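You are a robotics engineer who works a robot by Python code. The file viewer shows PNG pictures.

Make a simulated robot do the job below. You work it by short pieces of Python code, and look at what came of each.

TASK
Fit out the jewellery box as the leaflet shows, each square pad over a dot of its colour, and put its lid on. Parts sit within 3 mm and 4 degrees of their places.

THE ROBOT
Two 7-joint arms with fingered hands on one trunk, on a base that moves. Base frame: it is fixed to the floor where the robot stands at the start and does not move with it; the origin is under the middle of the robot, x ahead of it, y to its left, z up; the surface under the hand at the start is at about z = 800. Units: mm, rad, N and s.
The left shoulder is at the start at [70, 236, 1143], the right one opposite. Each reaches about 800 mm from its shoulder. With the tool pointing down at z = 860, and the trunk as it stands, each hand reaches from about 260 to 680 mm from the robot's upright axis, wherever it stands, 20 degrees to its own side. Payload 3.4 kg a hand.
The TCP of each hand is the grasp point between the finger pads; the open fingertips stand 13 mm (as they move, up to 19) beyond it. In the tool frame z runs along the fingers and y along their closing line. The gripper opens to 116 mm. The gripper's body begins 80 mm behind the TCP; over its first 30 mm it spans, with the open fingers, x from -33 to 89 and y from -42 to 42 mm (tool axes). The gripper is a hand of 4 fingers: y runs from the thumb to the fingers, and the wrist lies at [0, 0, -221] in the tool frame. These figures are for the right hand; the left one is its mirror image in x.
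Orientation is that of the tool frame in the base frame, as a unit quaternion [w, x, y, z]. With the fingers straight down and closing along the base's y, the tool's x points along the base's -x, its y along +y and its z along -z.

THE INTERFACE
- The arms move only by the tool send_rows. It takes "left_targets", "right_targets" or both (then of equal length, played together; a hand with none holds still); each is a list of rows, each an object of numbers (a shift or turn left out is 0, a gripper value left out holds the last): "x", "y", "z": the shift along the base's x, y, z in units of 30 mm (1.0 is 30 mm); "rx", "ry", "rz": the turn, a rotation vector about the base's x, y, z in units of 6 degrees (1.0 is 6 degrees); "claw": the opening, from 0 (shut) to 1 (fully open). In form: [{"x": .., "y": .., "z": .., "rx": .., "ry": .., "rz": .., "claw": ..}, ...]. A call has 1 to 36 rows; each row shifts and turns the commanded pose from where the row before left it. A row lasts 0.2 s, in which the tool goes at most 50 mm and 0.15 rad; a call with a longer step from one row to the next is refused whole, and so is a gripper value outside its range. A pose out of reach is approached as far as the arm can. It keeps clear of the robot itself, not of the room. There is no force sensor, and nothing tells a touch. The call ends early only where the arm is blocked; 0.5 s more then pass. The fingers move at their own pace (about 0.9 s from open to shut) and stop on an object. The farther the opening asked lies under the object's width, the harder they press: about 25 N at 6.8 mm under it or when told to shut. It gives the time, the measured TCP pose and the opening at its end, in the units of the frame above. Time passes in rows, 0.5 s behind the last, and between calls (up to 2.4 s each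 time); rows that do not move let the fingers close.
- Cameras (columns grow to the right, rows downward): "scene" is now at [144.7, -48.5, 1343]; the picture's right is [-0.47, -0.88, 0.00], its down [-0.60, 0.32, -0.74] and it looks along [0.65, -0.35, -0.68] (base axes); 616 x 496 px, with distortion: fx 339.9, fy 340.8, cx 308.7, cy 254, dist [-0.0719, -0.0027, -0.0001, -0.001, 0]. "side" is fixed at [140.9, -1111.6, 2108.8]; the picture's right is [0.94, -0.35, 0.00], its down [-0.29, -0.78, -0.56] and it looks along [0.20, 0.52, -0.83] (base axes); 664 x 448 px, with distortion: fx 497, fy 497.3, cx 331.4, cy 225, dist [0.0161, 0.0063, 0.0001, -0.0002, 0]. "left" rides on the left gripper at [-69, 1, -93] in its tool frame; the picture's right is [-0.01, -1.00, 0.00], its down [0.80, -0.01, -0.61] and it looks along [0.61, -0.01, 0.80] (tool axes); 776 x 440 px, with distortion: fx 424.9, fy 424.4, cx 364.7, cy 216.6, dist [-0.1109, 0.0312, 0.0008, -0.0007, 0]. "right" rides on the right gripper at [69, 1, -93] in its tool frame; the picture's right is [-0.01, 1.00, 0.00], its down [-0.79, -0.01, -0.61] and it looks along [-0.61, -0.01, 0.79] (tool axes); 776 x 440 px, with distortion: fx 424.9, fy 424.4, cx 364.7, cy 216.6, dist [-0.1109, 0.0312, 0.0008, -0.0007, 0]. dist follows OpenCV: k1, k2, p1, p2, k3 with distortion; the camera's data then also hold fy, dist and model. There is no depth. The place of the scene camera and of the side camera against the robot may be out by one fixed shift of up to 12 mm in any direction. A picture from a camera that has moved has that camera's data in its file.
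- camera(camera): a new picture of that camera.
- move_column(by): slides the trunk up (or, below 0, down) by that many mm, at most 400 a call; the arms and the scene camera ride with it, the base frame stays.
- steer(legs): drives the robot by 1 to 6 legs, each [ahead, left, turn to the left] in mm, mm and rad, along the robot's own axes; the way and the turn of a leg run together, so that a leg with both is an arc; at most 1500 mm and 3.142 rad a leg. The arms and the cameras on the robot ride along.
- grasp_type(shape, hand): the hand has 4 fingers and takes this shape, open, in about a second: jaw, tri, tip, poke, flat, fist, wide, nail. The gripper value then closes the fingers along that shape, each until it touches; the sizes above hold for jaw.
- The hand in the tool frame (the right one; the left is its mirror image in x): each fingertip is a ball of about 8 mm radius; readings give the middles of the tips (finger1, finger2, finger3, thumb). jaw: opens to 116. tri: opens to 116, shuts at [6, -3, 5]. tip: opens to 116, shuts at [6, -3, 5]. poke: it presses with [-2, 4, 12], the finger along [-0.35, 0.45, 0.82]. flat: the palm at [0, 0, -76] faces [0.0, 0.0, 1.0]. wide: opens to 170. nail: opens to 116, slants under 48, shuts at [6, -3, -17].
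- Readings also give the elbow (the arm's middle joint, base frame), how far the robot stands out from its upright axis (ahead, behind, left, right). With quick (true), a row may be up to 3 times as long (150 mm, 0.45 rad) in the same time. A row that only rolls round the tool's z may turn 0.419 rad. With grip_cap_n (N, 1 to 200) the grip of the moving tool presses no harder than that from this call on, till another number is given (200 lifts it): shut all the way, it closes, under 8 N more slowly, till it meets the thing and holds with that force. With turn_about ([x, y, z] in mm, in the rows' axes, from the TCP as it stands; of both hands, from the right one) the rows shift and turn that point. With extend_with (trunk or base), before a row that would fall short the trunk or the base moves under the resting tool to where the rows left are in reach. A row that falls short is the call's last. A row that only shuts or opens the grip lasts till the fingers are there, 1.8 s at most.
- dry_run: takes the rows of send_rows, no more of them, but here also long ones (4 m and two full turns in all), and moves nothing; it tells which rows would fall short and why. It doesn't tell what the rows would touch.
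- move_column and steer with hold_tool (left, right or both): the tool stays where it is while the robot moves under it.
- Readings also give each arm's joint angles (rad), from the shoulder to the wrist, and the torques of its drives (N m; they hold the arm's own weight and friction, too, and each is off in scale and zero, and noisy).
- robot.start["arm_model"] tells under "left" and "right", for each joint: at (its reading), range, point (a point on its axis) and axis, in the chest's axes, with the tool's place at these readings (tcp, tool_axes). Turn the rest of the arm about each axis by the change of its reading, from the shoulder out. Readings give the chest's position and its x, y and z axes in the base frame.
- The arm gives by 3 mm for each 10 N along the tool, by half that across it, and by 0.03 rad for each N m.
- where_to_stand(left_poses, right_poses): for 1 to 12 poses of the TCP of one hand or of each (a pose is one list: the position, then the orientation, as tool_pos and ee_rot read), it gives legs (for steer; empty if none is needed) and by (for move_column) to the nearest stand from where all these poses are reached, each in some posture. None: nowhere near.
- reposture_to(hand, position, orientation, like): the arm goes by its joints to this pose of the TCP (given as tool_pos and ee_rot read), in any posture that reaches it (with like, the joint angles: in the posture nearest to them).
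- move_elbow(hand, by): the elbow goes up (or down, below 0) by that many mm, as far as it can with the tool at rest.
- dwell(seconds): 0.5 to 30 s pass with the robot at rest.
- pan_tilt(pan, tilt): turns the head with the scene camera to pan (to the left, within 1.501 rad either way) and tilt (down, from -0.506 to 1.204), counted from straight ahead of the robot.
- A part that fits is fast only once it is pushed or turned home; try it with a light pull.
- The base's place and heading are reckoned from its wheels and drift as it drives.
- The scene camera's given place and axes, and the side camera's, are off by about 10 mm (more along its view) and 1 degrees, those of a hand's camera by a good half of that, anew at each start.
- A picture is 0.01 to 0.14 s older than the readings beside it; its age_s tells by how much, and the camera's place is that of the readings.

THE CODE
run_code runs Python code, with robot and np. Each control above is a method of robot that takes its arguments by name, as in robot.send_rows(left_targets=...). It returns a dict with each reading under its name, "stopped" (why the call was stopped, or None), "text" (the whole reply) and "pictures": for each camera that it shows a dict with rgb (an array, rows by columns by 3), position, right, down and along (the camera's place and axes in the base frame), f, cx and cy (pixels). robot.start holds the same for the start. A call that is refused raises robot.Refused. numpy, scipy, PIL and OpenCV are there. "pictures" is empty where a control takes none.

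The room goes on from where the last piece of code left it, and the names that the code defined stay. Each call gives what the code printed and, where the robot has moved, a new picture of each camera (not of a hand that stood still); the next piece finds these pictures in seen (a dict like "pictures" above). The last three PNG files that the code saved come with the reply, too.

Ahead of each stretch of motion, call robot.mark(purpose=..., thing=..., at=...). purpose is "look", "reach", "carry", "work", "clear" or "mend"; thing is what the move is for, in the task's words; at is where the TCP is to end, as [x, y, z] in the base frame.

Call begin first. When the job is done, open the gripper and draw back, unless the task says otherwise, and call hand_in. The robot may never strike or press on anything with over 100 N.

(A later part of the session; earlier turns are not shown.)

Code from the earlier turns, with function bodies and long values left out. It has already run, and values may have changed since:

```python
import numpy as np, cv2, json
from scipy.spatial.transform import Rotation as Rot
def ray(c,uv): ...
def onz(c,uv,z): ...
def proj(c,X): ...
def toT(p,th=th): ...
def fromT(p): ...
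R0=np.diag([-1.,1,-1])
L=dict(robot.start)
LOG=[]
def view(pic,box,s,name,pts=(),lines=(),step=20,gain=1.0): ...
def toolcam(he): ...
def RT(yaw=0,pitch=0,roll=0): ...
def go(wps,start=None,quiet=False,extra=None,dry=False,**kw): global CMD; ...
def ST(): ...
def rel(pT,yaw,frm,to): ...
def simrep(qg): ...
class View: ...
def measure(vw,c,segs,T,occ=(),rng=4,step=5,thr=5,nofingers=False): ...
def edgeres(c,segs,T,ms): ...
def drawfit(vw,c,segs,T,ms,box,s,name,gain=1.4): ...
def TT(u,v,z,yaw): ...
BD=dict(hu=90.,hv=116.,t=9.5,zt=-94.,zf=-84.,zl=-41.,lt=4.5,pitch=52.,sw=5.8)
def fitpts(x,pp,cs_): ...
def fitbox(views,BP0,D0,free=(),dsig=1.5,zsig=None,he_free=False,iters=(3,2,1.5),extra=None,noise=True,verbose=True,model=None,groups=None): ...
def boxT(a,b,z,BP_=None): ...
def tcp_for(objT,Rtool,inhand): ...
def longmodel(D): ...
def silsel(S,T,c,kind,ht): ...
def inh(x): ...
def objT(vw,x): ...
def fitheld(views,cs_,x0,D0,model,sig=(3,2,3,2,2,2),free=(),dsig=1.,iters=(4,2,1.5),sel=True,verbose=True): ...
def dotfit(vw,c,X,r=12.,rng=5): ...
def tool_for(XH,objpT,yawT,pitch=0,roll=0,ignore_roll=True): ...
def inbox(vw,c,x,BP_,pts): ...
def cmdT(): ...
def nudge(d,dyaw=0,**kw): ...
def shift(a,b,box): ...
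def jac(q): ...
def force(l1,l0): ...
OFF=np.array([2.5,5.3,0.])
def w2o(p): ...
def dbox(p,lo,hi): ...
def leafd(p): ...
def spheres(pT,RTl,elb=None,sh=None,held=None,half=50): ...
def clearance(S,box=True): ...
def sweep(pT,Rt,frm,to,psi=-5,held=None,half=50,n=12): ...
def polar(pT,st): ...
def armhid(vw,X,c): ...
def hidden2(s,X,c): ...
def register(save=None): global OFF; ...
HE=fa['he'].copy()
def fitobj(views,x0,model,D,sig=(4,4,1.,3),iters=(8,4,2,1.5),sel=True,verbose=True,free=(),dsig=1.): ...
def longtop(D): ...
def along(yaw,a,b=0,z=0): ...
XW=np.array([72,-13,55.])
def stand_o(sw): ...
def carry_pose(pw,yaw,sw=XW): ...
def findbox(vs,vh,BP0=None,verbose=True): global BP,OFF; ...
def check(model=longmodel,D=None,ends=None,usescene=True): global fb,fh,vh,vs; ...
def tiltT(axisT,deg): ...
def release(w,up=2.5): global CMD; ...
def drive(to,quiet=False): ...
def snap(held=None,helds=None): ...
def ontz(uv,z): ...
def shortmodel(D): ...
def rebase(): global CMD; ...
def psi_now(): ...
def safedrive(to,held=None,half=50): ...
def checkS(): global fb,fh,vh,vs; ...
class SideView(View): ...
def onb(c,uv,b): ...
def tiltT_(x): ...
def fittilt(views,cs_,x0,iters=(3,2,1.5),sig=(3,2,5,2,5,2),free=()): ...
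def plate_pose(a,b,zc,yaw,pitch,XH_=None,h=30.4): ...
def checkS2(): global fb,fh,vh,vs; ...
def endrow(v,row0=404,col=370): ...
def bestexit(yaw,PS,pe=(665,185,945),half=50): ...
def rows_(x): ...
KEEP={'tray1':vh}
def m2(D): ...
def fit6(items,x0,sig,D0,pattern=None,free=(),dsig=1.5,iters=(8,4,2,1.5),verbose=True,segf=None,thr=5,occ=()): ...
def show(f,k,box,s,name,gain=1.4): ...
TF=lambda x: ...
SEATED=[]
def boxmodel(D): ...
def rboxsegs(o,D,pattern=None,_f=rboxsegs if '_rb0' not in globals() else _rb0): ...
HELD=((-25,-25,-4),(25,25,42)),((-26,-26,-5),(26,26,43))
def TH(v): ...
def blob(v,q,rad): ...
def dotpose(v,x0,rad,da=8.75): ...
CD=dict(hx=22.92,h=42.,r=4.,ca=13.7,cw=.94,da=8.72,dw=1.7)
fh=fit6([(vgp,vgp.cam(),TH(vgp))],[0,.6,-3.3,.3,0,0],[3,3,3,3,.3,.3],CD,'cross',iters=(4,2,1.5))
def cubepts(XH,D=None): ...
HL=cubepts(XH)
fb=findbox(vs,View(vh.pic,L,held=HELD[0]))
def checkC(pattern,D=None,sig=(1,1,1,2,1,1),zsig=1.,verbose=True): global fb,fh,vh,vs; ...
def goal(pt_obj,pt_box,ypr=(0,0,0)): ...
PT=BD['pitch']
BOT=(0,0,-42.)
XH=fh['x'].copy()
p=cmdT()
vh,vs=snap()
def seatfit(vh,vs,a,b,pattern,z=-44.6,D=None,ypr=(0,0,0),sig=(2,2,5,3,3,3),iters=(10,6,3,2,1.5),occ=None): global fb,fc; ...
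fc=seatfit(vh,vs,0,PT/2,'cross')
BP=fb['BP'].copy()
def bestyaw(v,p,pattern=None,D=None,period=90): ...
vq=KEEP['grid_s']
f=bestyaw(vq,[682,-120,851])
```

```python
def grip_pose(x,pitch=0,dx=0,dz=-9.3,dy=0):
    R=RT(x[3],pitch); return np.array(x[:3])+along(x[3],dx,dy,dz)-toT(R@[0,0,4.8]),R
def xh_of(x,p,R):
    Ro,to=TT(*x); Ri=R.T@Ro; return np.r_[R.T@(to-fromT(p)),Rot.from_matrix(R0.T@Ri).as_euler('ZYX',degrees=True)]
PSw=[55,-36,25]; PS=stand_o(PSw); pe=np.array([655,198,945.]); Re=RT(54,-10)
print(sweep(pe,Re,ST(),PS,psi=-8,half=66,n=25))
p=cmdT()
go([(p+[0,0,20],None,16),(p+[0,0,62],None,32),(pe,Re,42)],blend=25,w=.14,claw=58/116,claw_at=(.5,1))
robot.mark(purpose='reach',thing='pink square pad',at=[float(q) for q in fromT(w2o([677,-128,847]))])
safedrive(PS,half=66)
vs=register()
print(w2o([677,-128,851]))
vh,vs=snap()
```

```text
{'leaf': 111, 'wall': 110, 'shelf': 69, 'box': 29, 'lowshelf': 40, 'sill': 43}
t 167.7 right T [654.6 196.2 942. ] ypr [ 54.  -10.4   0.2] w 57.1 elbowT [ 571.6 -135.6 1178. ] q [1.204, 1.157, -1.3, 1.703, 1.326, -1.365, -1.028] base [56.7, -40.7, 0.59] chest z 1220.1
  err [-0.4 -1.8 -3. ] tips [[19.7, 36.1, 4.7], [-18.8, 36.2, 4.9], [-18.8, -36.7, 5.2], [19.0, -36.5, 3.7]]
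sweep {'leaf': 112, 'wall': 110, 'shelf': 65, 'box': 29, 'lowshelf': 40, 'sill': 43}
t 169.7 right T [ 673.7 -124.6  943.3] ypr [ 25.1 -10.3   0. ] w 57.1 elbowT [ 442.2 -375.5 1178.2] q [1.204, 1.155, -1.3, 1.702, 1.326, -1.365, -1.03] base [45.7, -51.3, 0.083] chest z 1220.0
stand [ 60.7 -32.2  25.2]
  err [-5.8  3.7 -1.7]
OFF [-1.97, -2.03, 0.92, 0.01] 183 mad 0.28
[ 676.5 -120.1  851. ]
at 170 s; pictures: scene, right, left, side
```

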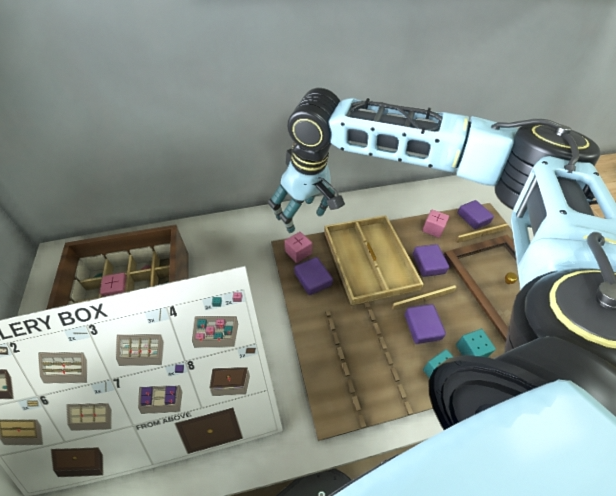

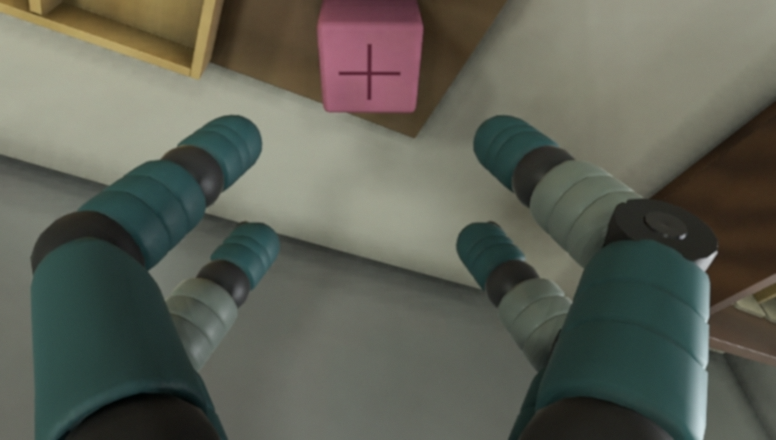

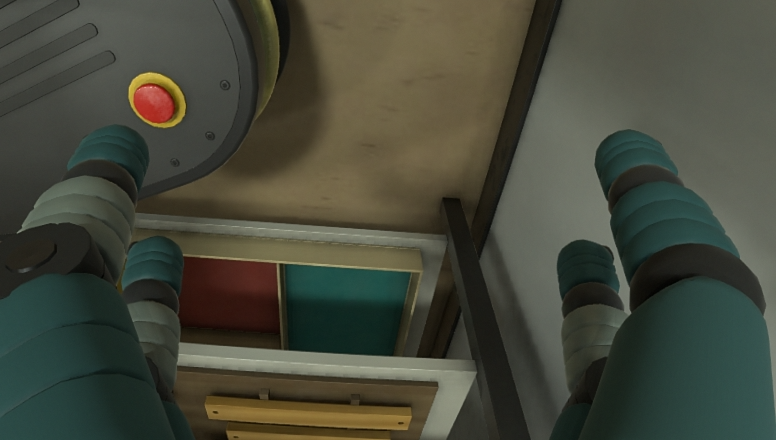

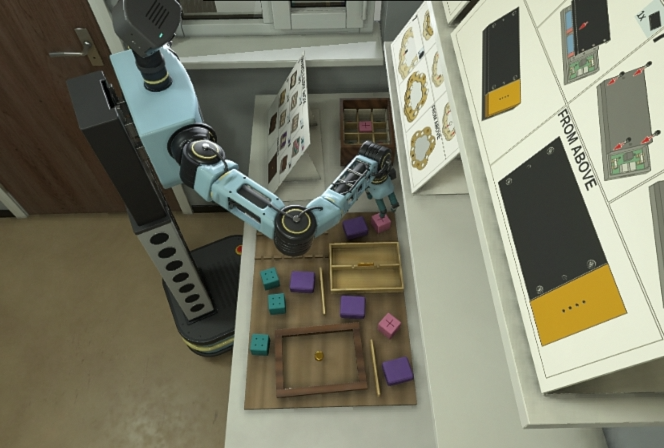

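```python
KEEP['board_s']=vs; KEEP['board_off']=(OFF.copy(),ST().copy())
c=vh.cam(); q=toT(onz(c,[(369.5,73)],852))
f1=fit6([(vh,c,TF)],np.r_[q,25.5],[5,5,2,4],CD,'cross',iters=(10,6,3,2,1.5))
g,R=grip_pose(f1['x'],-10,-1)
go([(g+[0,0,26],R)],v=24)
vh,vs=snap()
f1=fit6([(vh,vh.cam(),TF)],f1['x'],[5,5,2,4],CD,'cross',iters=(10,6,3,2,1.5))
show(f1,0,(220,20,520,280),3,'a.png')
```

```text
fit [680.93, -120.0, 851.87, 25.14] {} [97] [0.24]
t 171.0 right T [ 679.6 -119.2  869.8] ypr [ 25.2 -10.2   0.1] w 57.1 elbowT [ 448.1 -363.  1154.7] q [1.087, 1.079, -1.344, 1.587, 1.251, -1.213, -1.044] base [45.7, -51.4, 0.083] chest z 1220.8
  err [ 0.3  1.6 -3.5] tips [[19.7, 36.1, 4.7], [-18.8, 36.2, 4.9], [-18.8, -36.7, 5.2], [19.0, -36.5, 3.7]]
fit [681.0, -119.52, 852.32, 24.96] {} [159] [0.2]
at 171 s; pictures: scene, right, side, a.png
```

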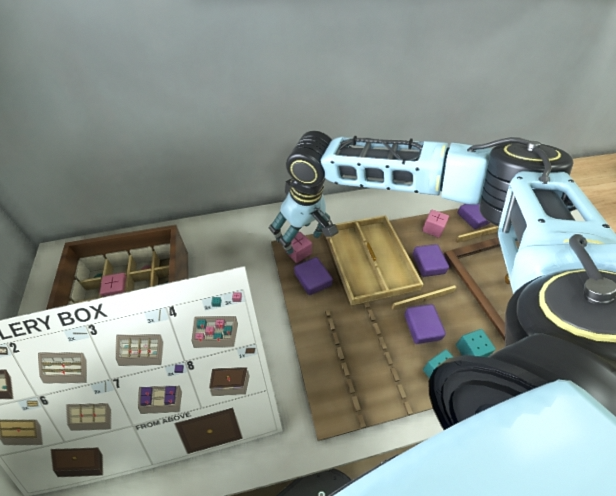

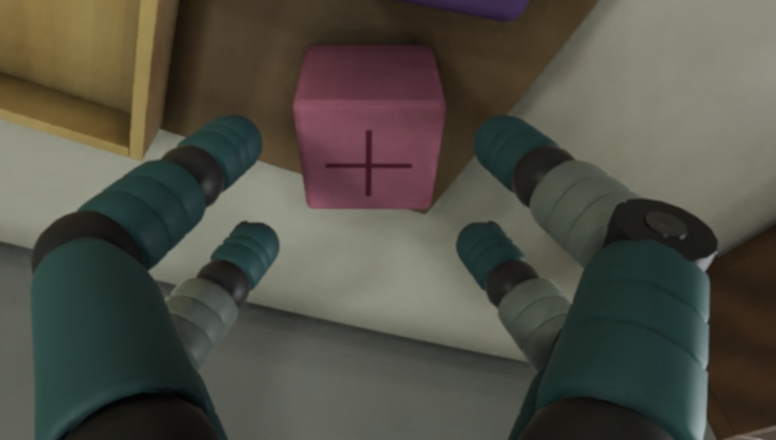

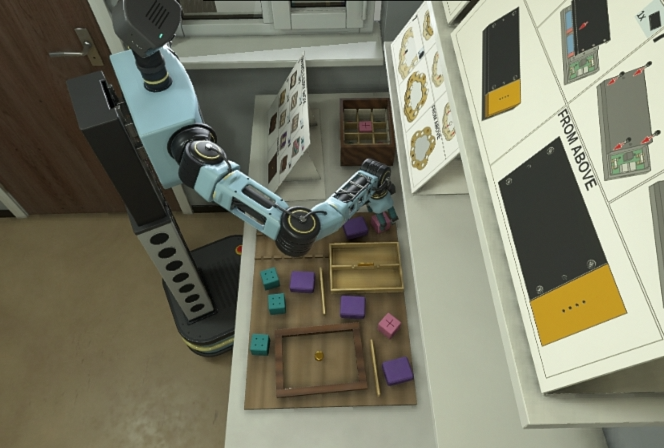

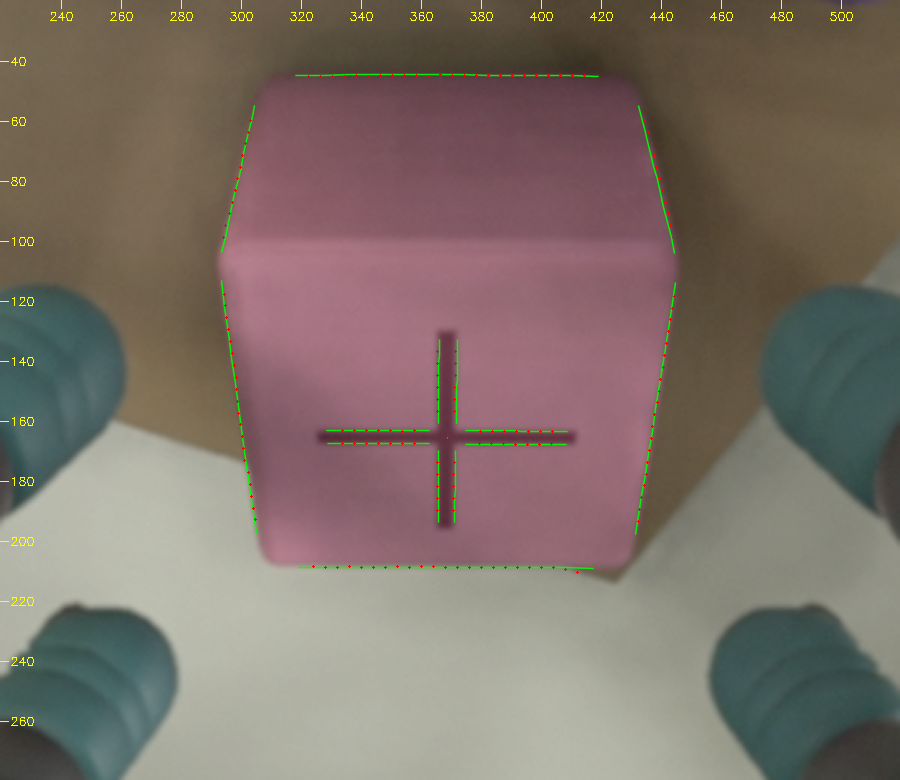

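```python
def grip_cube(x,pitch,dx,pattern,dz=-9.3,D=None,cap=12):
    global XH,HELD,HL,vh,vs,fh
    D=D or CD
    g,R=grip_pose(x,pitch,dx,dz,-.4)
    go([(g,R)],v=10,extra=[{'x':0.},{'claw':0.}],grip_cap_n=cap)
    XH=xh_of(x,g,R); P=np.array(cubepts(XH,D)); HELD=(tuple(P.min(0)-4),tuple(P.max(0)+4)),(tuple(P.min(0)-5),tuple(P.max(0)+5))
    vh,vs=snap(*HELD); print('expected',XH.round(2).tolist())
    fh=fit6([(vh,vh.cam(),TH(vh))],XH,[3,3,3,3,1,1],D,pattern,iters=(10,6,3,2,1.5)); XH=fh['x'].copy(); HL=cubepts(XH,D)
def carryR(pw,ypr,sw=None):
    pc,yc=carry_pose(pw,ypr[0],XW if sw is None else sw); return pc,RT(yc,ypr[1],ypr[2])
grip_cube(f1['x'],-10,-1,'cross')
pc,Rc=carryR((700,206,952),(-.7,-10,0))
d=sweep(pc,Rc,ST(),stand_o(XW),psi=psi_now(),held=HL,half=62,n=25); print(pc,d,polar(pc,ST()))
assert d['leaf']>=26 and d['box']>=12 and 39<L['right_grip_width']<44
robot.mark(purpose='carry',thing='pink square pad',at=[float(q) for q in fromT(w2o([703,215.3,862]))])
p=cmdT()
go([(p+[0,0,22],None,16),(p+[4,3,62],None,30),(pc,Rc,42)],blend=30,w=.14)
safedrive(stand_o(XW),held=HL,half=62)
vh,vs=snap(*HELD); fb=findbox(vs,View(vh.pic,L,held=HELD[0]))
E=checkC('cross',zsig=2)
```

```text
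t 173.9 right T [ 679.9 -120.4  843.7] ypr [ 25.1 -10.3   0.1] w 40.8 elbowT [ 445.6 -356.  1145.7] q [1.047, 1.049, -1.358, 1.538, 1.227, -1.157, -1.049] base [45.7, -51.3, 0.083] chest z 1220.8
  err [ 0.4  0.3 -4. ] tips [[18.9, 28.4, 3.8], [-19.0, 28.5, 5.5], [-18.9, -27.5, 3.7], [19.4, -27.6, 4.3]]
expected [-2.6, 0.4, -4.19, -0.0, 10.0, -0.0]
fit [-2.43, 0.22, -5.11, -0.14, 10.15, 0.34] {} [153] [0.13]
[ 714.4 -154.7  952. ] {'leaf': 103, 'wall': 74, 'shelf': 48, 'box': 15, 'lowshelf': 33, 'sill': 37} (497, -18)
t 176.9 right T [ 713.7 -153.8  949.5] ypr [-30.5 -10.6   0.1] w 40.5 elbowT [ 458.5 -345.5 1174.2] q [1.206, 1.031, -1.241, 1.487, 1.203, -1.531, -0.171] base [45.7, -51.3, 0.083] chest z 1223.0
  err [-0.8  0.9 -2.5] tips [[18.9, 28.4, 3.8], [-19.0, 28.5, 5.5], [-18.9, -27.5, 3.7], [19.4, -27.6, 4.3]]
sweep {'leaf': 89, 'wall': 74, 'shelf': 62, 'box': 15, 'lowshelf': 33, 'sill': 37}
t 179.0 right T [693.  221.1 949.6] ypr [  0.9 -10.5   0.2] w 40.5 elbowT [ 574.   -75.9 1171.3] q [1.208, 1.028, -1.241, 1.482, 1.204, -1.532, -0.175] base [58.1, -34.4, 0.631] chest z 1223.5
stand [ 66.4 -12.   56.6]
  err [ 4.7 -2.8 -2.4]
box [[651.68, 251.91, 898.18, -0.07]] {} n [136, 260] mad [0.16, 0.16]
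box [[651.69, 251.94, 900.62, -0.08]] {} n [130, 271] mad [0.16, 0.15]
fit [-2.34, 0.15, -5.28, -0.32, 10.33, 0.42] {} [152] [0.17]
top [42.68, -30.6, 57.0] bottom [42.77, -30.15, 15.0] ypr [0.73, -0.14, 0.61] tq [7.68, 1.81, 5.53, 0.44, -0.1, 0.07, -0.03]
at 179 s; pictures: scene, right, left, side
```

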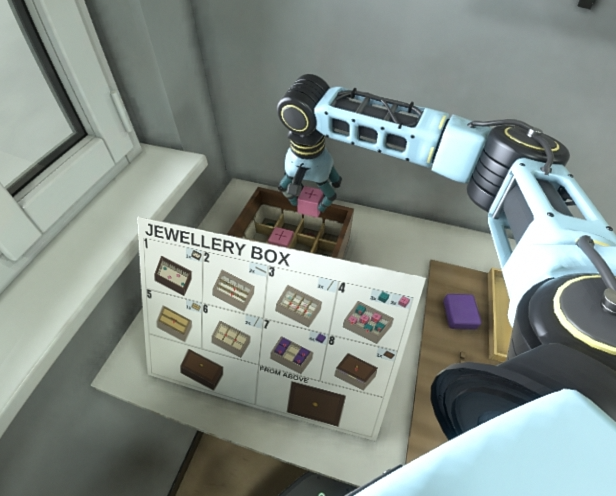

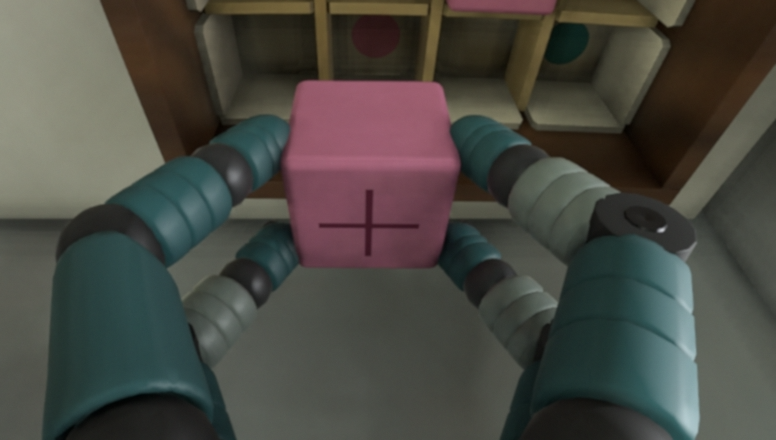

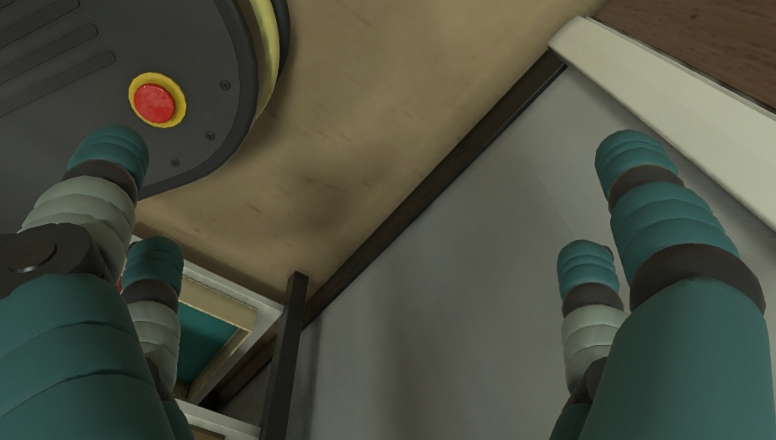

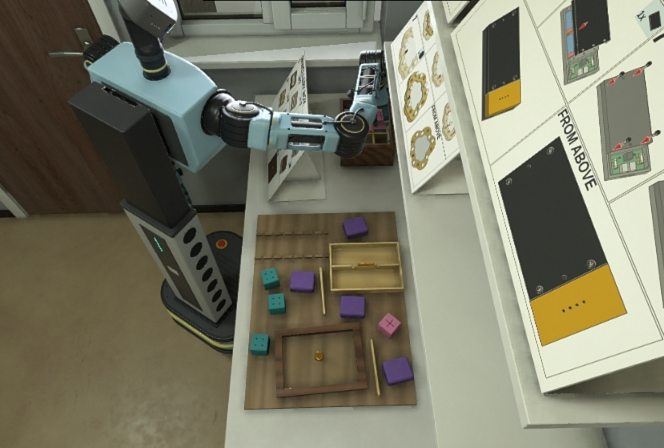

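```python
XH=fh['x'].copy(); BP=fb['BP'].copy()
p1,R=goal(BOT,(48,-PT/2-.5,-8),(0,0,.2)); p2,R=goal(BOT,(50.2,-PT/2,-50),(0,0,.2)); print(p1,p2,cmdT())
go([(p1,R,20),(p2,R,13)],blend=12)
E=checkC('cross',zsig=2)
```

```text
[698.3 225.  929. ] [700.5 225.5 887. ] [693.  221.1 952. ]
t 180.5 right T [699.5 226.6 884.1] ypr [  0.3 -10.1  -0.1] w 40.5 elbowT [ 567.6  -60.9 1148.9] q [1.11, 0.955, -1.269, 1.351, 1.154, -1.4, -0.19] base [58.1, -34.4, 0.631] chest z 1223.5
  err [-1.   1.2 -2.9] tips [[18.9, 28.4, 3.8], [-19.0, 28.5, 5.5], [-18.9, -27.5, 3.7], [19.4, -27.6, 4.3]]
box [[652.58, 251.42, 900.92, -0.14]] {} n [105, 335] mad [0.14, 0.34]
fit [-2.29, -0.01, -5.56, -0.42, 10.15, 0.13] {} [149] [0.13]
top [49.24, -25.84, -8.03] bottom [49.29, -25.73, -50.03] ypr [-0.04, -0.07, 0.15] tq [7.84, 3.22, 5.23, 1.06, -0.15, 0.07, 0.05]
at 181 s; pictures: scene, right, side
```

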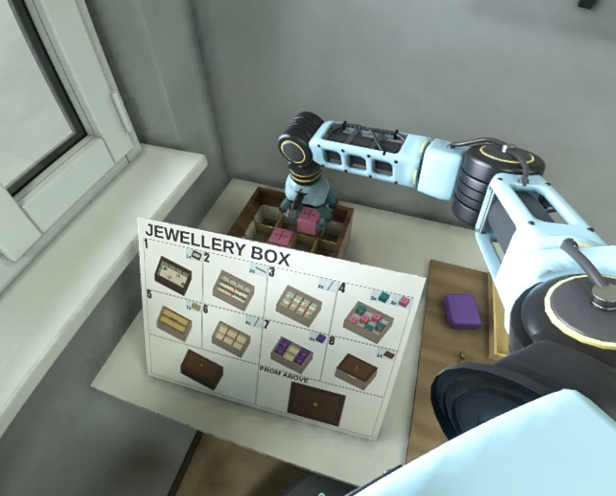

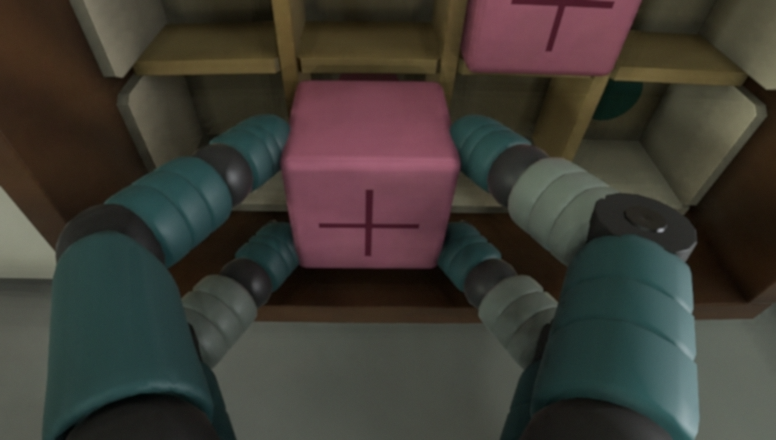

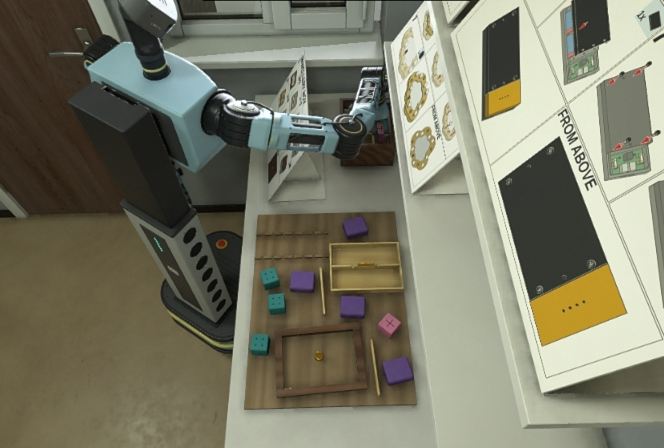

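```python
BP=fb['BP'].copy()
p1,R=goal(BOT,(52.1,-PT/2,-52),(0,0,.1)); p2,R=goal(BOT,(52.1,-PT/2,-70.5),(0,0,.1))
go([(p1,R,5),(p2,R,7)],blend=1)
E=checkC('cross',zsig=2)
```

```text
t 181.8 right T [703.9 224.9 866.3] ypr [  0.3 -10.3  -0.2] w 40.5 elbowT [ 568.1  -59.8 1143.6] q [1.08, 0.934, -1.276, 1.307, 1.14, -1.356, -0.204] base [58.1, -34.4, 0.631] chest z 1223.5
  err [ 0.5 -0.3 -0.2] tips [[18.9, 28.4, 3.8], [-19.0, 28.5, 5.5], [-18.9, -27.5, 3.7], [19.4, -27.6, 4.3]]
box [[652.25, 252.02, 899.65, -0.11]] {} n [106, 370] mad [0.14, 0.28]
fit [-2.24, -0.0, -5.65, -0.32, 10.44, 0.16] {} [128] [0.13]
top [52.35, -26.77, -27.14] bottom [52.28, -26.74, -69.14] ypr [0.04, 0.09, 0.04] tq [6.99, 2.2, 4.27, 0.64, 0.03, 0.13, 0.06]
at 182 s; pictures: scene, right, side
```

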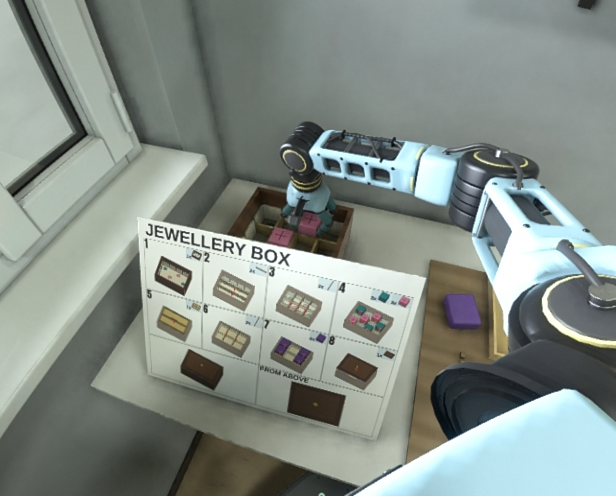

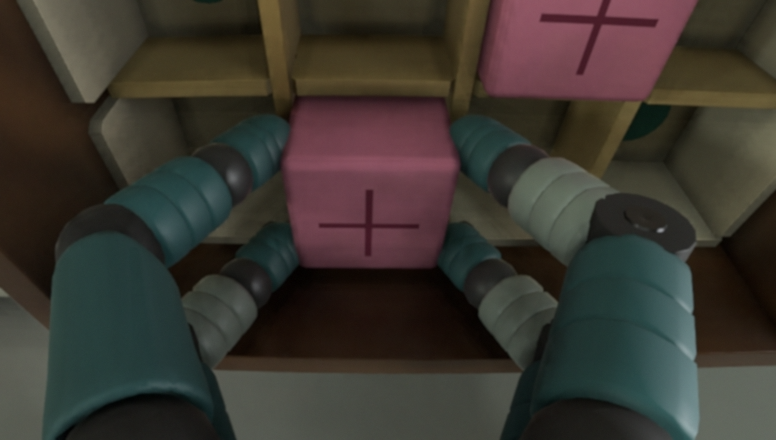

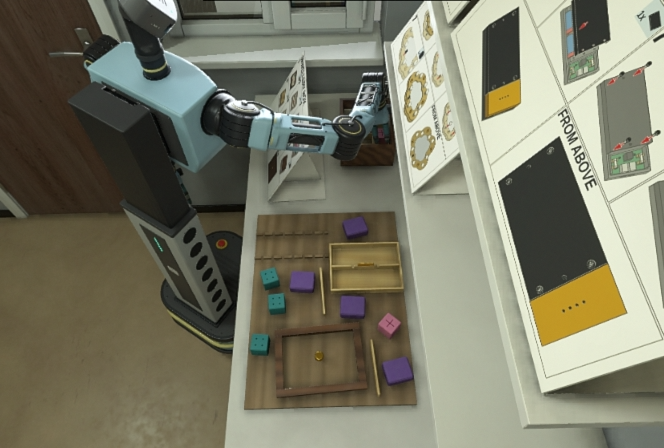

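```python
p=cmdT(); robot.mark(purpose='clear',thing='pink square pad',at=[float(q) for q in fromT(p+[-8,0,80])])
release(51,0)
vh,vs=snap(); SEATED.append((PT,-PT/2))
fc=seatfit(vh,vs,PT,-PT/2,'cross'); show(fc,0,(200,40,560,340),3,'a.png',1.6)
```

```text
width 49.2
box [[652.5, 253.48, 899.84, -0.18]] {} n [107, 389] mad [0.13, 0.32]
fit [52.98, -25.95, -45.71, -0.45, -0.81, 0.2] {} [112] [0.08]
at 184 s; pictures: scene, right, side, a.png
```

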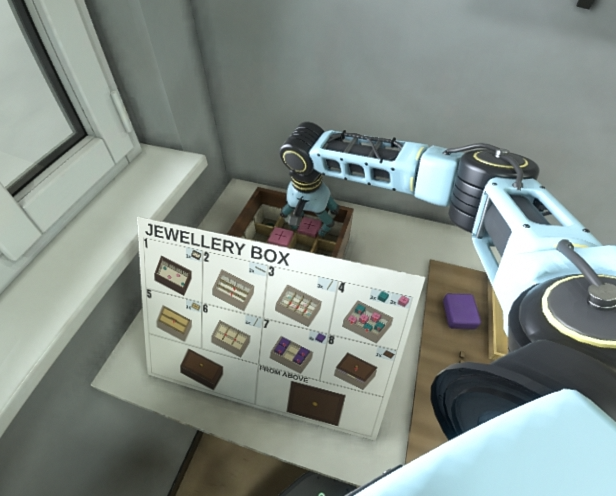

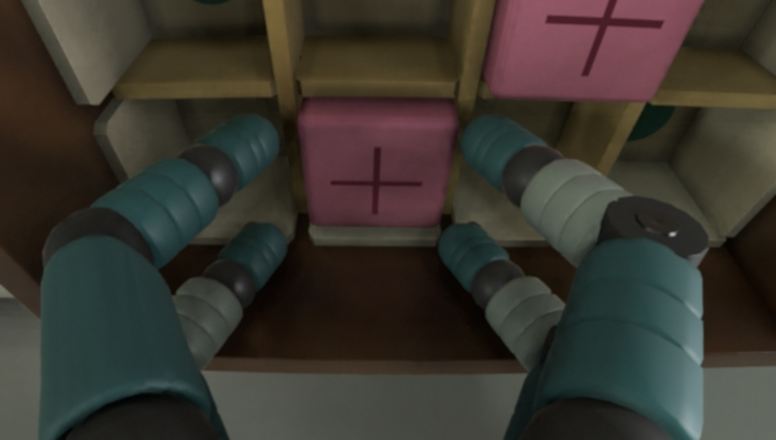

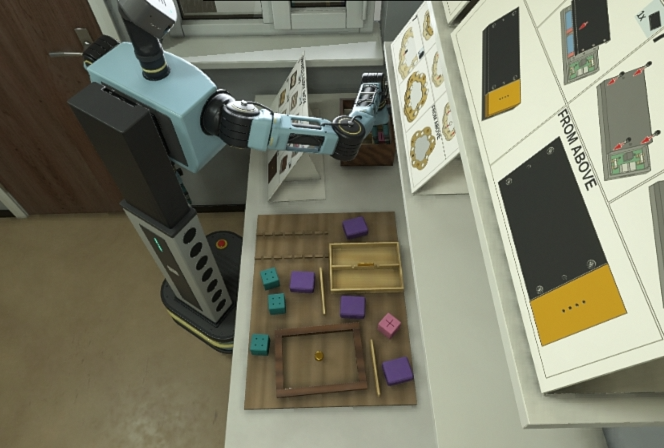

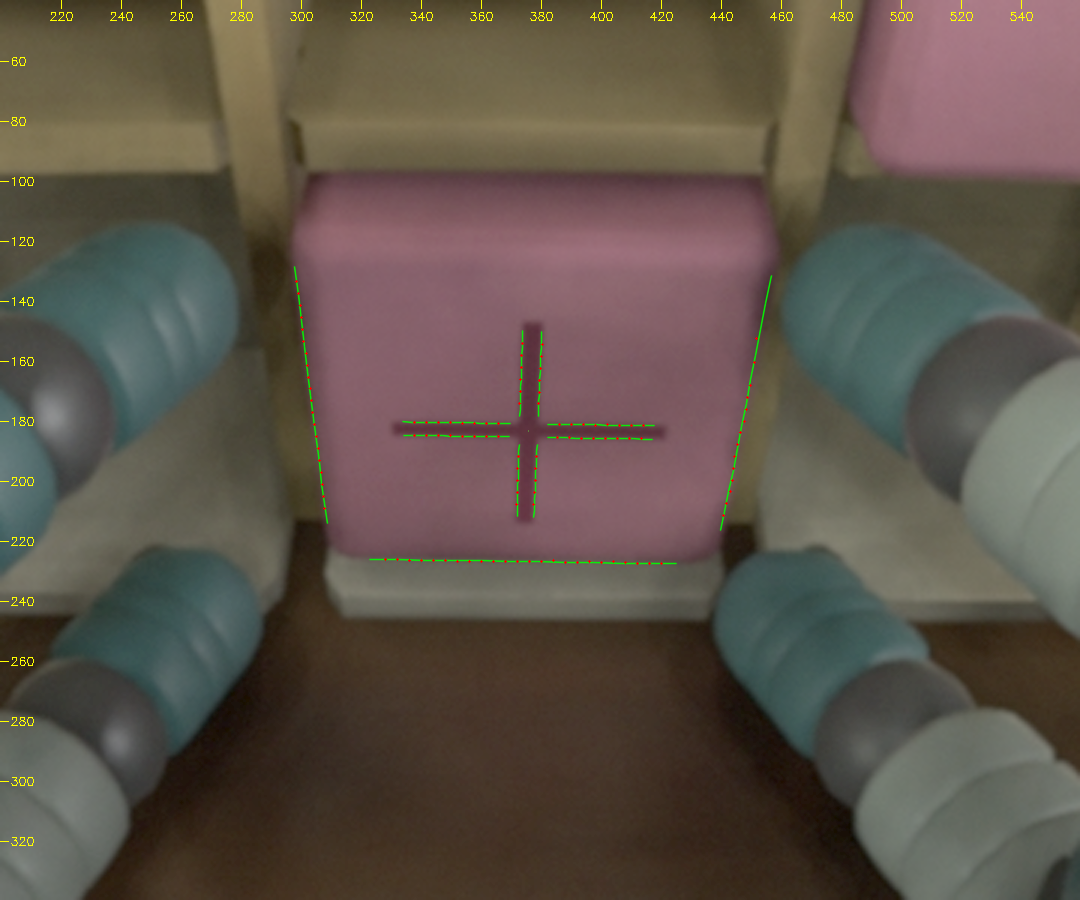

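```python
print(L['right_fingertips'],L['right_joint torques'],force(LOG[-1],LOG[-3]))
Rb,tb=TT(*fb['BP'])
for t in L['right_fingertips']: print((Rb.T@(vh.p+vh.R@np.array(t)-tb)).round(1))
print(fb['nz'][1])
view(vh.pic,(400,200,560,320),7,'a.png',gain=2);
view(vs.pic,(270,170,360,260),10,'b.png',gain=1.5);
```

```text
[[19.0, 33.3, 4.4], [-19.4, 31.1, 3.5], [-18.8, -34.4, 4.2], [19.5, -31.9, 3.8]] [8.01, 1.34, 5.12, 1.09, -0.06, 0.86, -0.07] (array([-3.3, -6.8,  3.5]), [0.78, -0.47, -0.0])
[ 32.9   5.  -41.2]
[ 70.5   3.  -33.3]
[ 70.3 -62.5 -33.9]
[ 32.6 -60.2 -40.5]
[-0.  0. -0.  0. -0. -0.]
at 184 s; pictures: a.png, b.png
```

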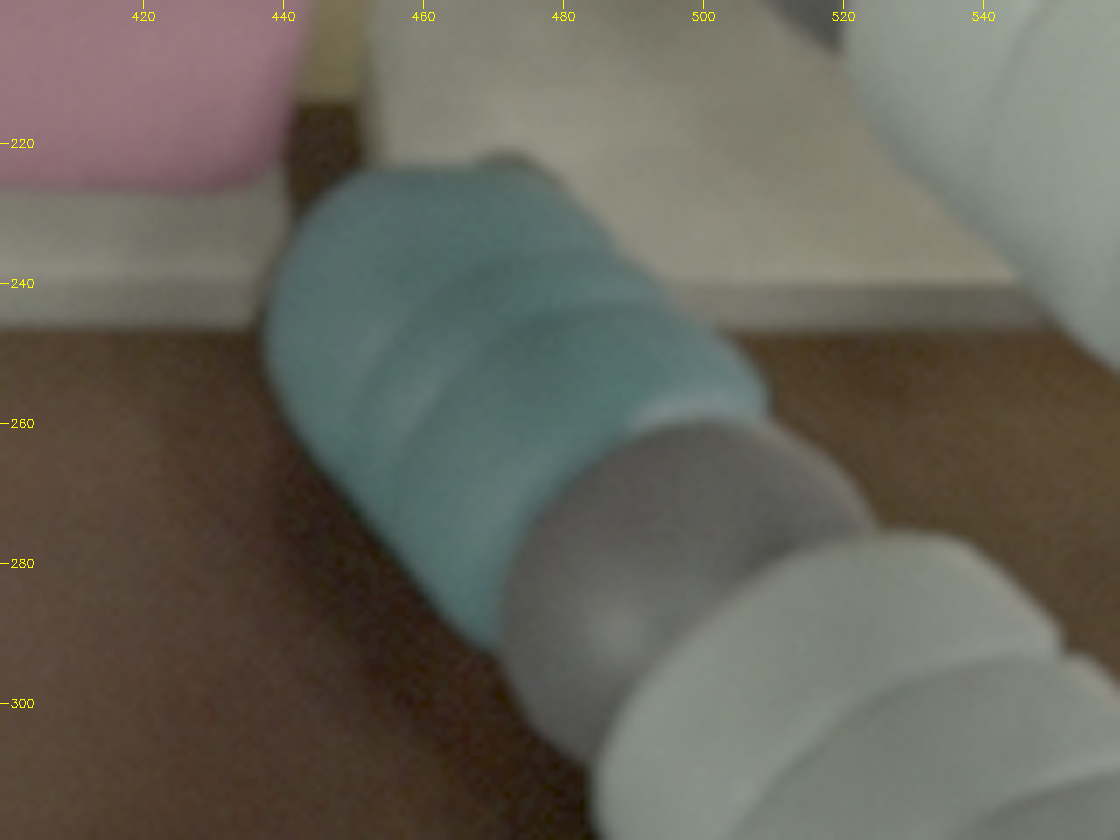

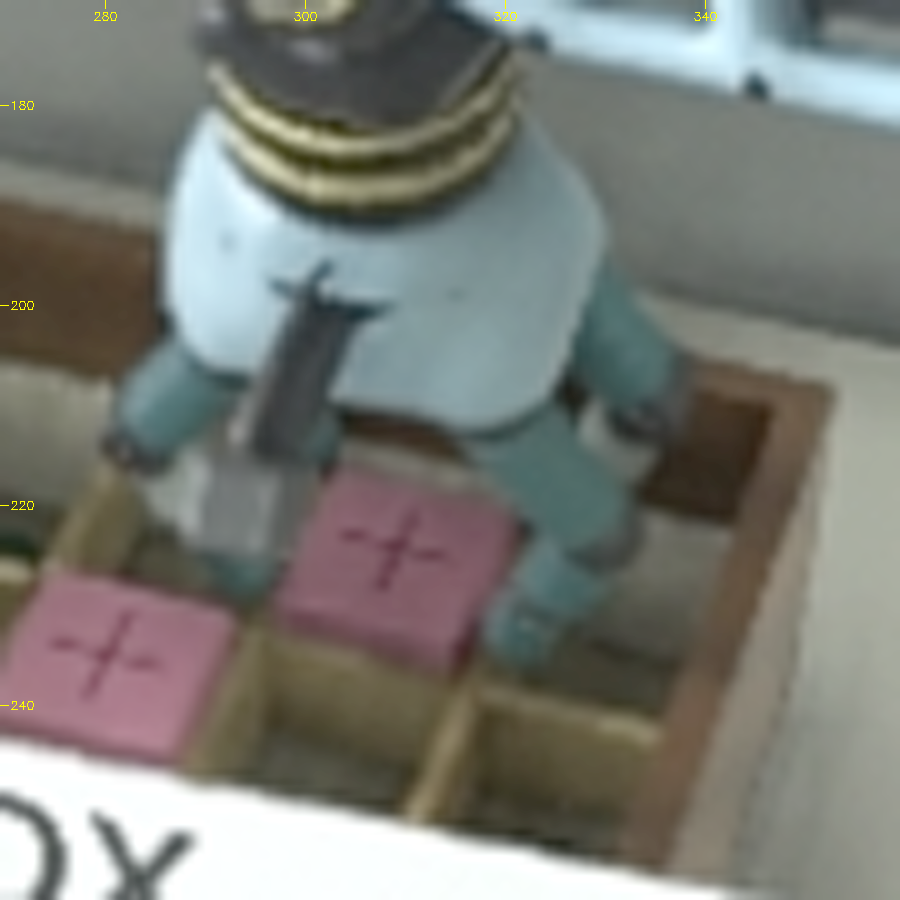

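```python
ct=toolcam(HE); ct.update({k:vh.pic[k] for k in('f','fy','cx','cy','dist')})
for uv in[(472,221.5),(465,223),(480,226),(436.5,245)]:
    d=ray(ct,uv)[0]; o=np.array(ct['position'])
    print(uv,[(o+d*(x-o[0])/d[0]).round(1).tolist() for x in(-19,-16,-13)])
print(proj(ct,[-19,31.1,3.5]))
vq=KEEP['p1pre']; view(vq.pic,(440,205,540,285),10,'a.png',gain=1.8); view(vq.pic,(200,205,300,285),10,'b.png',gain=1.8)
lp=robot.camera(camera='left')['pictures']['left']; view(lp,(0,100,776,440),2,'c.png',gain=1.8);
```

```text
(472, 221.5) [[-19.0, 36.6, 17.8], [-16.0, 35.4, 14.0], [-13.0, 34.2, 10.1]]
(465, 223) [[-19.0, 34.0, 17.0], [-16.0, 32.8, 13.2], [-13.0, 31.7, 9.3]]
(480, 226) [[-19.0, 38.9, 15.3], [-16.0, 37.6, 11.5], [-13.0, 36.3, 7.8]]
(436.5, 245) [[-19.0, 22.5, 5.4], [-16.0, 21.7, 1.9], [-13.0, 21.0, -1.5]]
[463.8 248.7]
at 184 s; pictures: a.png, b.png, c.png
```

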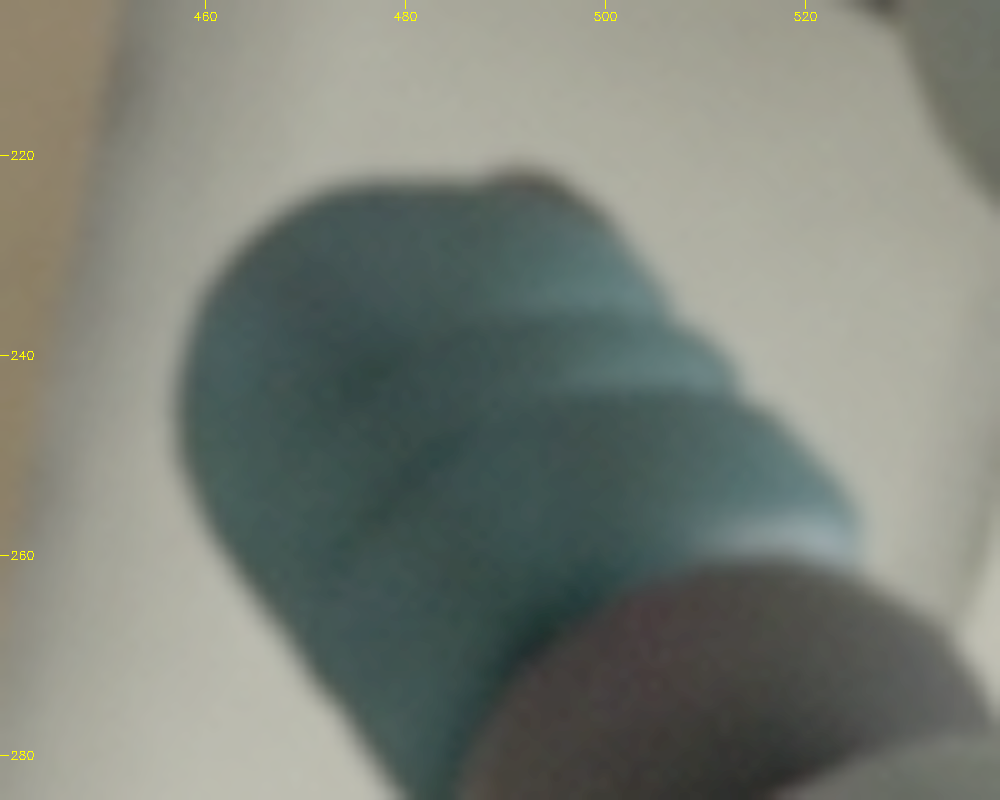

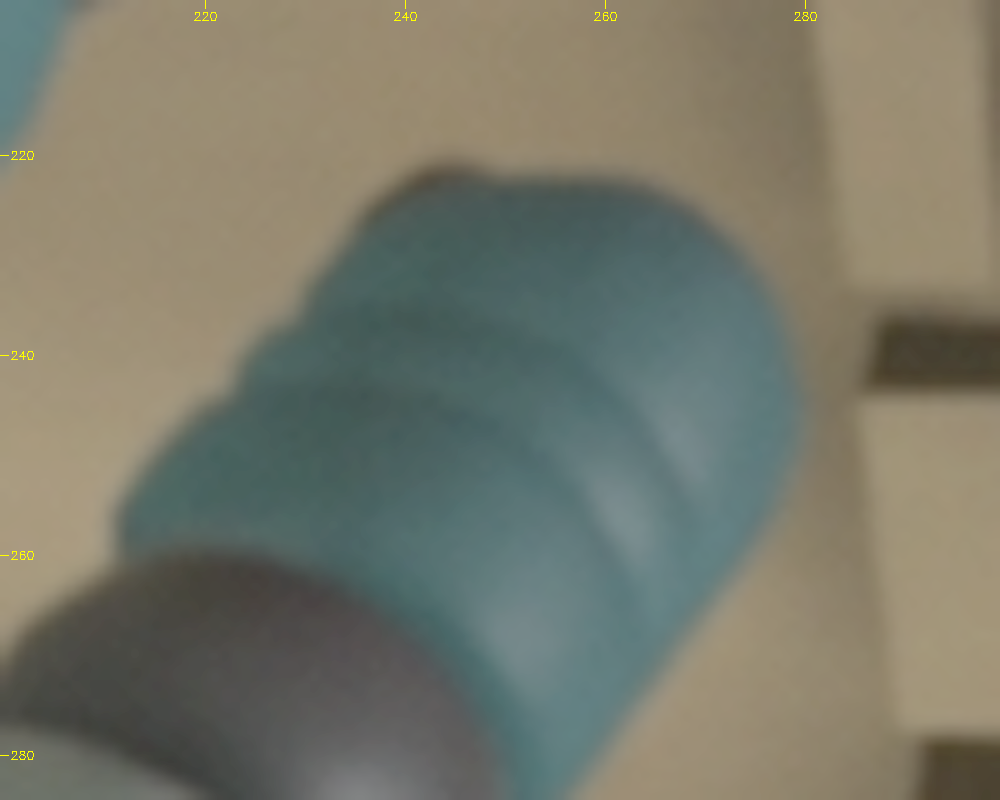

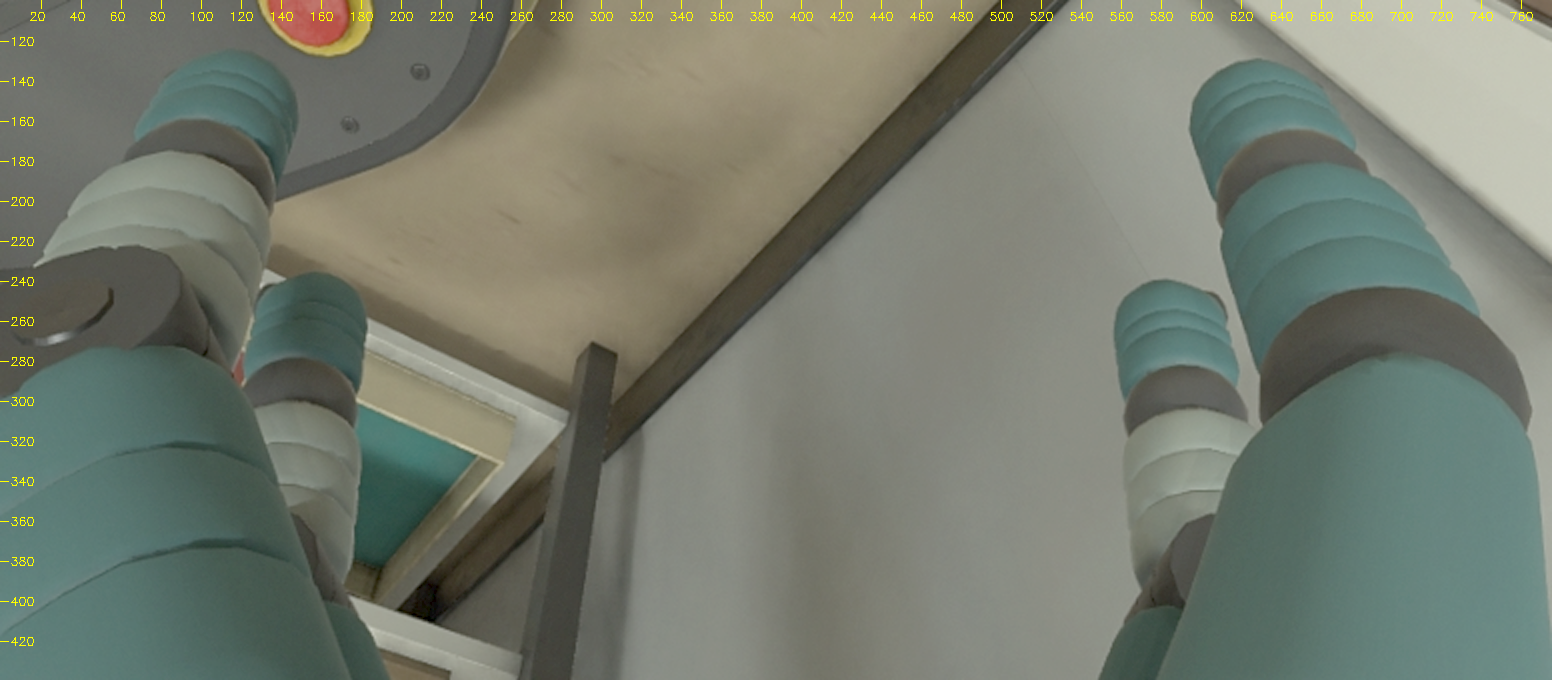

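```python
BP=fb['BP'].copy()
def leave(PSw,yaw,pitch,pe=(650,190,945),opening=58,first=None,thing=None,at=None,half=66,roll=0):
    PS=stand_o(PSw); pe=np.array(pe,float); Re=RT(yaw+ST()[2]-PS[2],pitch,roll)
    d=sweep(pe,Re,ST(),PS,psi=-8,half=half,n=25); print('plan',d,rel(pe,0,ST(),PS)[0],polar(at,PSw))
    assert d['leaf']>=28 and d['box']>=14 and d['sill']>=22 and d['lowshelf']>=22
    p=cmdT(); wp=first if first is not None else [(p+[0,0,20],None,16),(p+[0,0,58],None,32)]
    go(wp+[(pe,Re,42)],blend=25,w=.14,claw=opening/116,claw_at=(.5,1))
    robot.mark(purpose='reach',thing=thing,at=[float(q) for q in fromT(w2o(at))])
    safedrive(PS,half=half)
    return register()
p=cmdT()
vs=leave([-130,-110,12],-72.5,-10,thing='teal square pad',at=[345,-312,847],first=[(p+[-1,0,20],None,14),(p+[-8,0,62],None,32)])
vh,vs=snap()
fs=fit6([(vs,vs.cam(),TF)],np.r_[w2o([345,-312,851]),17.5-90],[4,4,.3,2],CD,None,iters=(8,5,3,2))
print(w2o([345,-312,851]))
```

```text
plan {'leaf': 59, 'wall': 151, 'shelf': 77, 'box': 29, 'lowshelf': 46, 'sill': 105} [ 432.8 -365.3  945. ] (361, -10)
t 185.9 right T [650.  189.9 941.4] ypr [-28.9 -10.4   0.1] w 57.4 elbowT [ 574.9  -93.5 1170.6] q [1.143, 1.087, -1.215, 1.67, 1.211, -1.642, 0.463] base [58.1, -34.4, 0.631] chest z 1223.3
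  err [-0.  -0.1 -3.6] tips [[19.0, 37.6, 4.9], [-19.0, 36.9, 5.1], [-19.1, -36.9, 3.2], [19.0, -37.1, 4.5]]
sweep {'leaf': 59, 'wall': 151, 'shelf': 77, 'box': 29, 'lowshelf': 47, 'sill': 105}
t 188.4 right T [ 434.4 -357.8  942. ] ypr [-72.  -10.4   0.1] w 57.4 elbowT [ 180.2 -511.2 1167.4] q [1.143, 1.084, -1.215, 1.667, 1.21, -1.642, 0.459] base [-160.8, -57.3, -0.128] chest z 1223.2
stand [-130.7 -109.8   13.1]
  err [ 2.7  7.  -3. ]
OFF [-4.1, -1.82, 0.86, 2.07] 261 mad 0.15
fit [346.98, -307.72, 851.01, -72.27] {} [28] [0.07]
[ 343.9 -306.8  851. ]
at 188 s; pictures: scene, right, left, side
```

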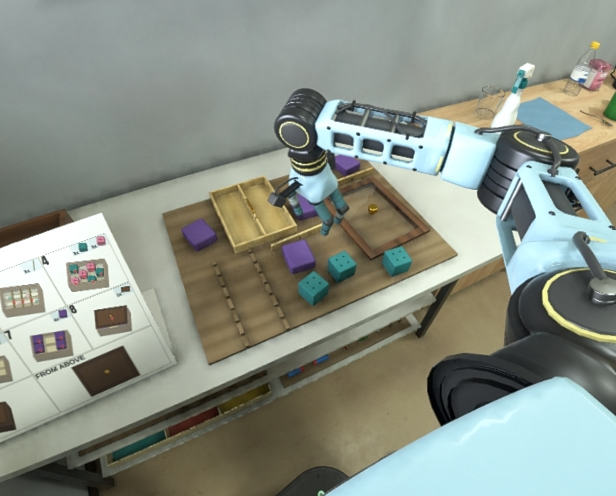

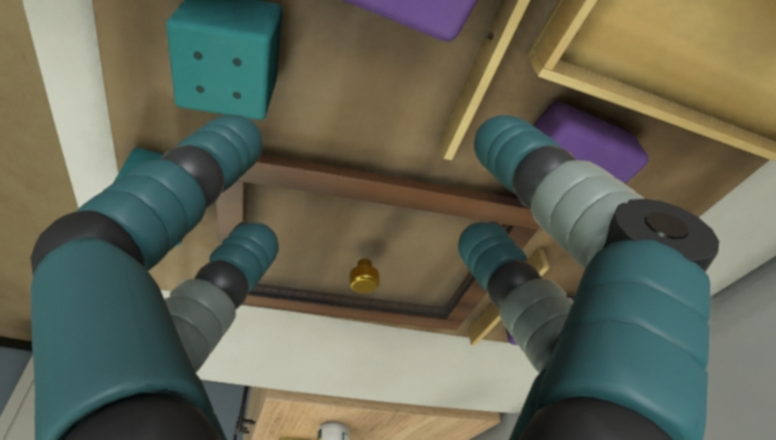

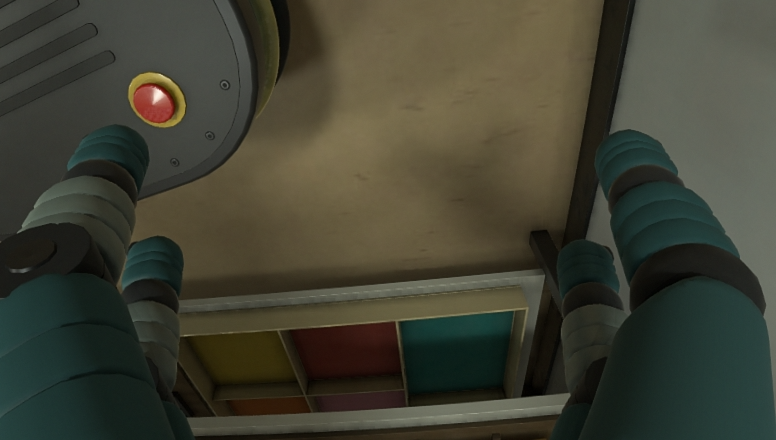

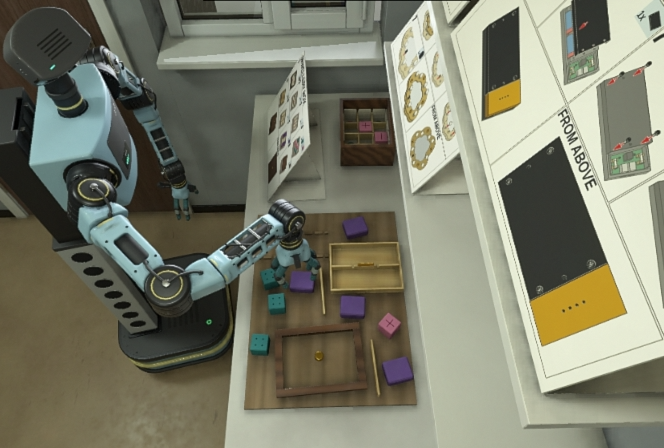

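```python
KEEP['lid1']=vh; KEEP['lid1_s']=vs; KEEP['lid1_off']=(OFF.copy(),ST().copy())
x=fs['x'].copy(); x[2]=852
g,R=grip_pose(x,-10,-1)
go([(g+[6,-3,52],R,40),(g+[0,0,27],R,22)],blend=25)
vh,vs=snap()
f1=fit6([(vh,vh.cam(),TF)],x,[5,5,2,4],CD,'dots',iters=(14,10,6,3,2,1.5))
show(f1,0,(220,20,520,280),3,'a.png')
```

```text
t 190.0 right T [ 343.5 -305.1  872.6] ypr [-72.  -10.4   0.1] w 57.4 elbowT [ 166.1 -522.4 1145.4] q [0.956, 1.107, -1.292, 1.974, 1.084, -1.55, 0.784] base [-160.8, -57.3, -0.128] chest z 1222.7
  err [-2.9  0.9 -1.8] tips [[19.0, 37.6, 4.9], [-19.0, 36.9, 5.1], [-19.1, -36.9, 3.2], [19.0, -37.1, 4.5]]
fit [348.57, -307.75, 851.95, -71.75] {} [121] [0.22]
at 190 s; pictures: scene, right, side, a.png
```

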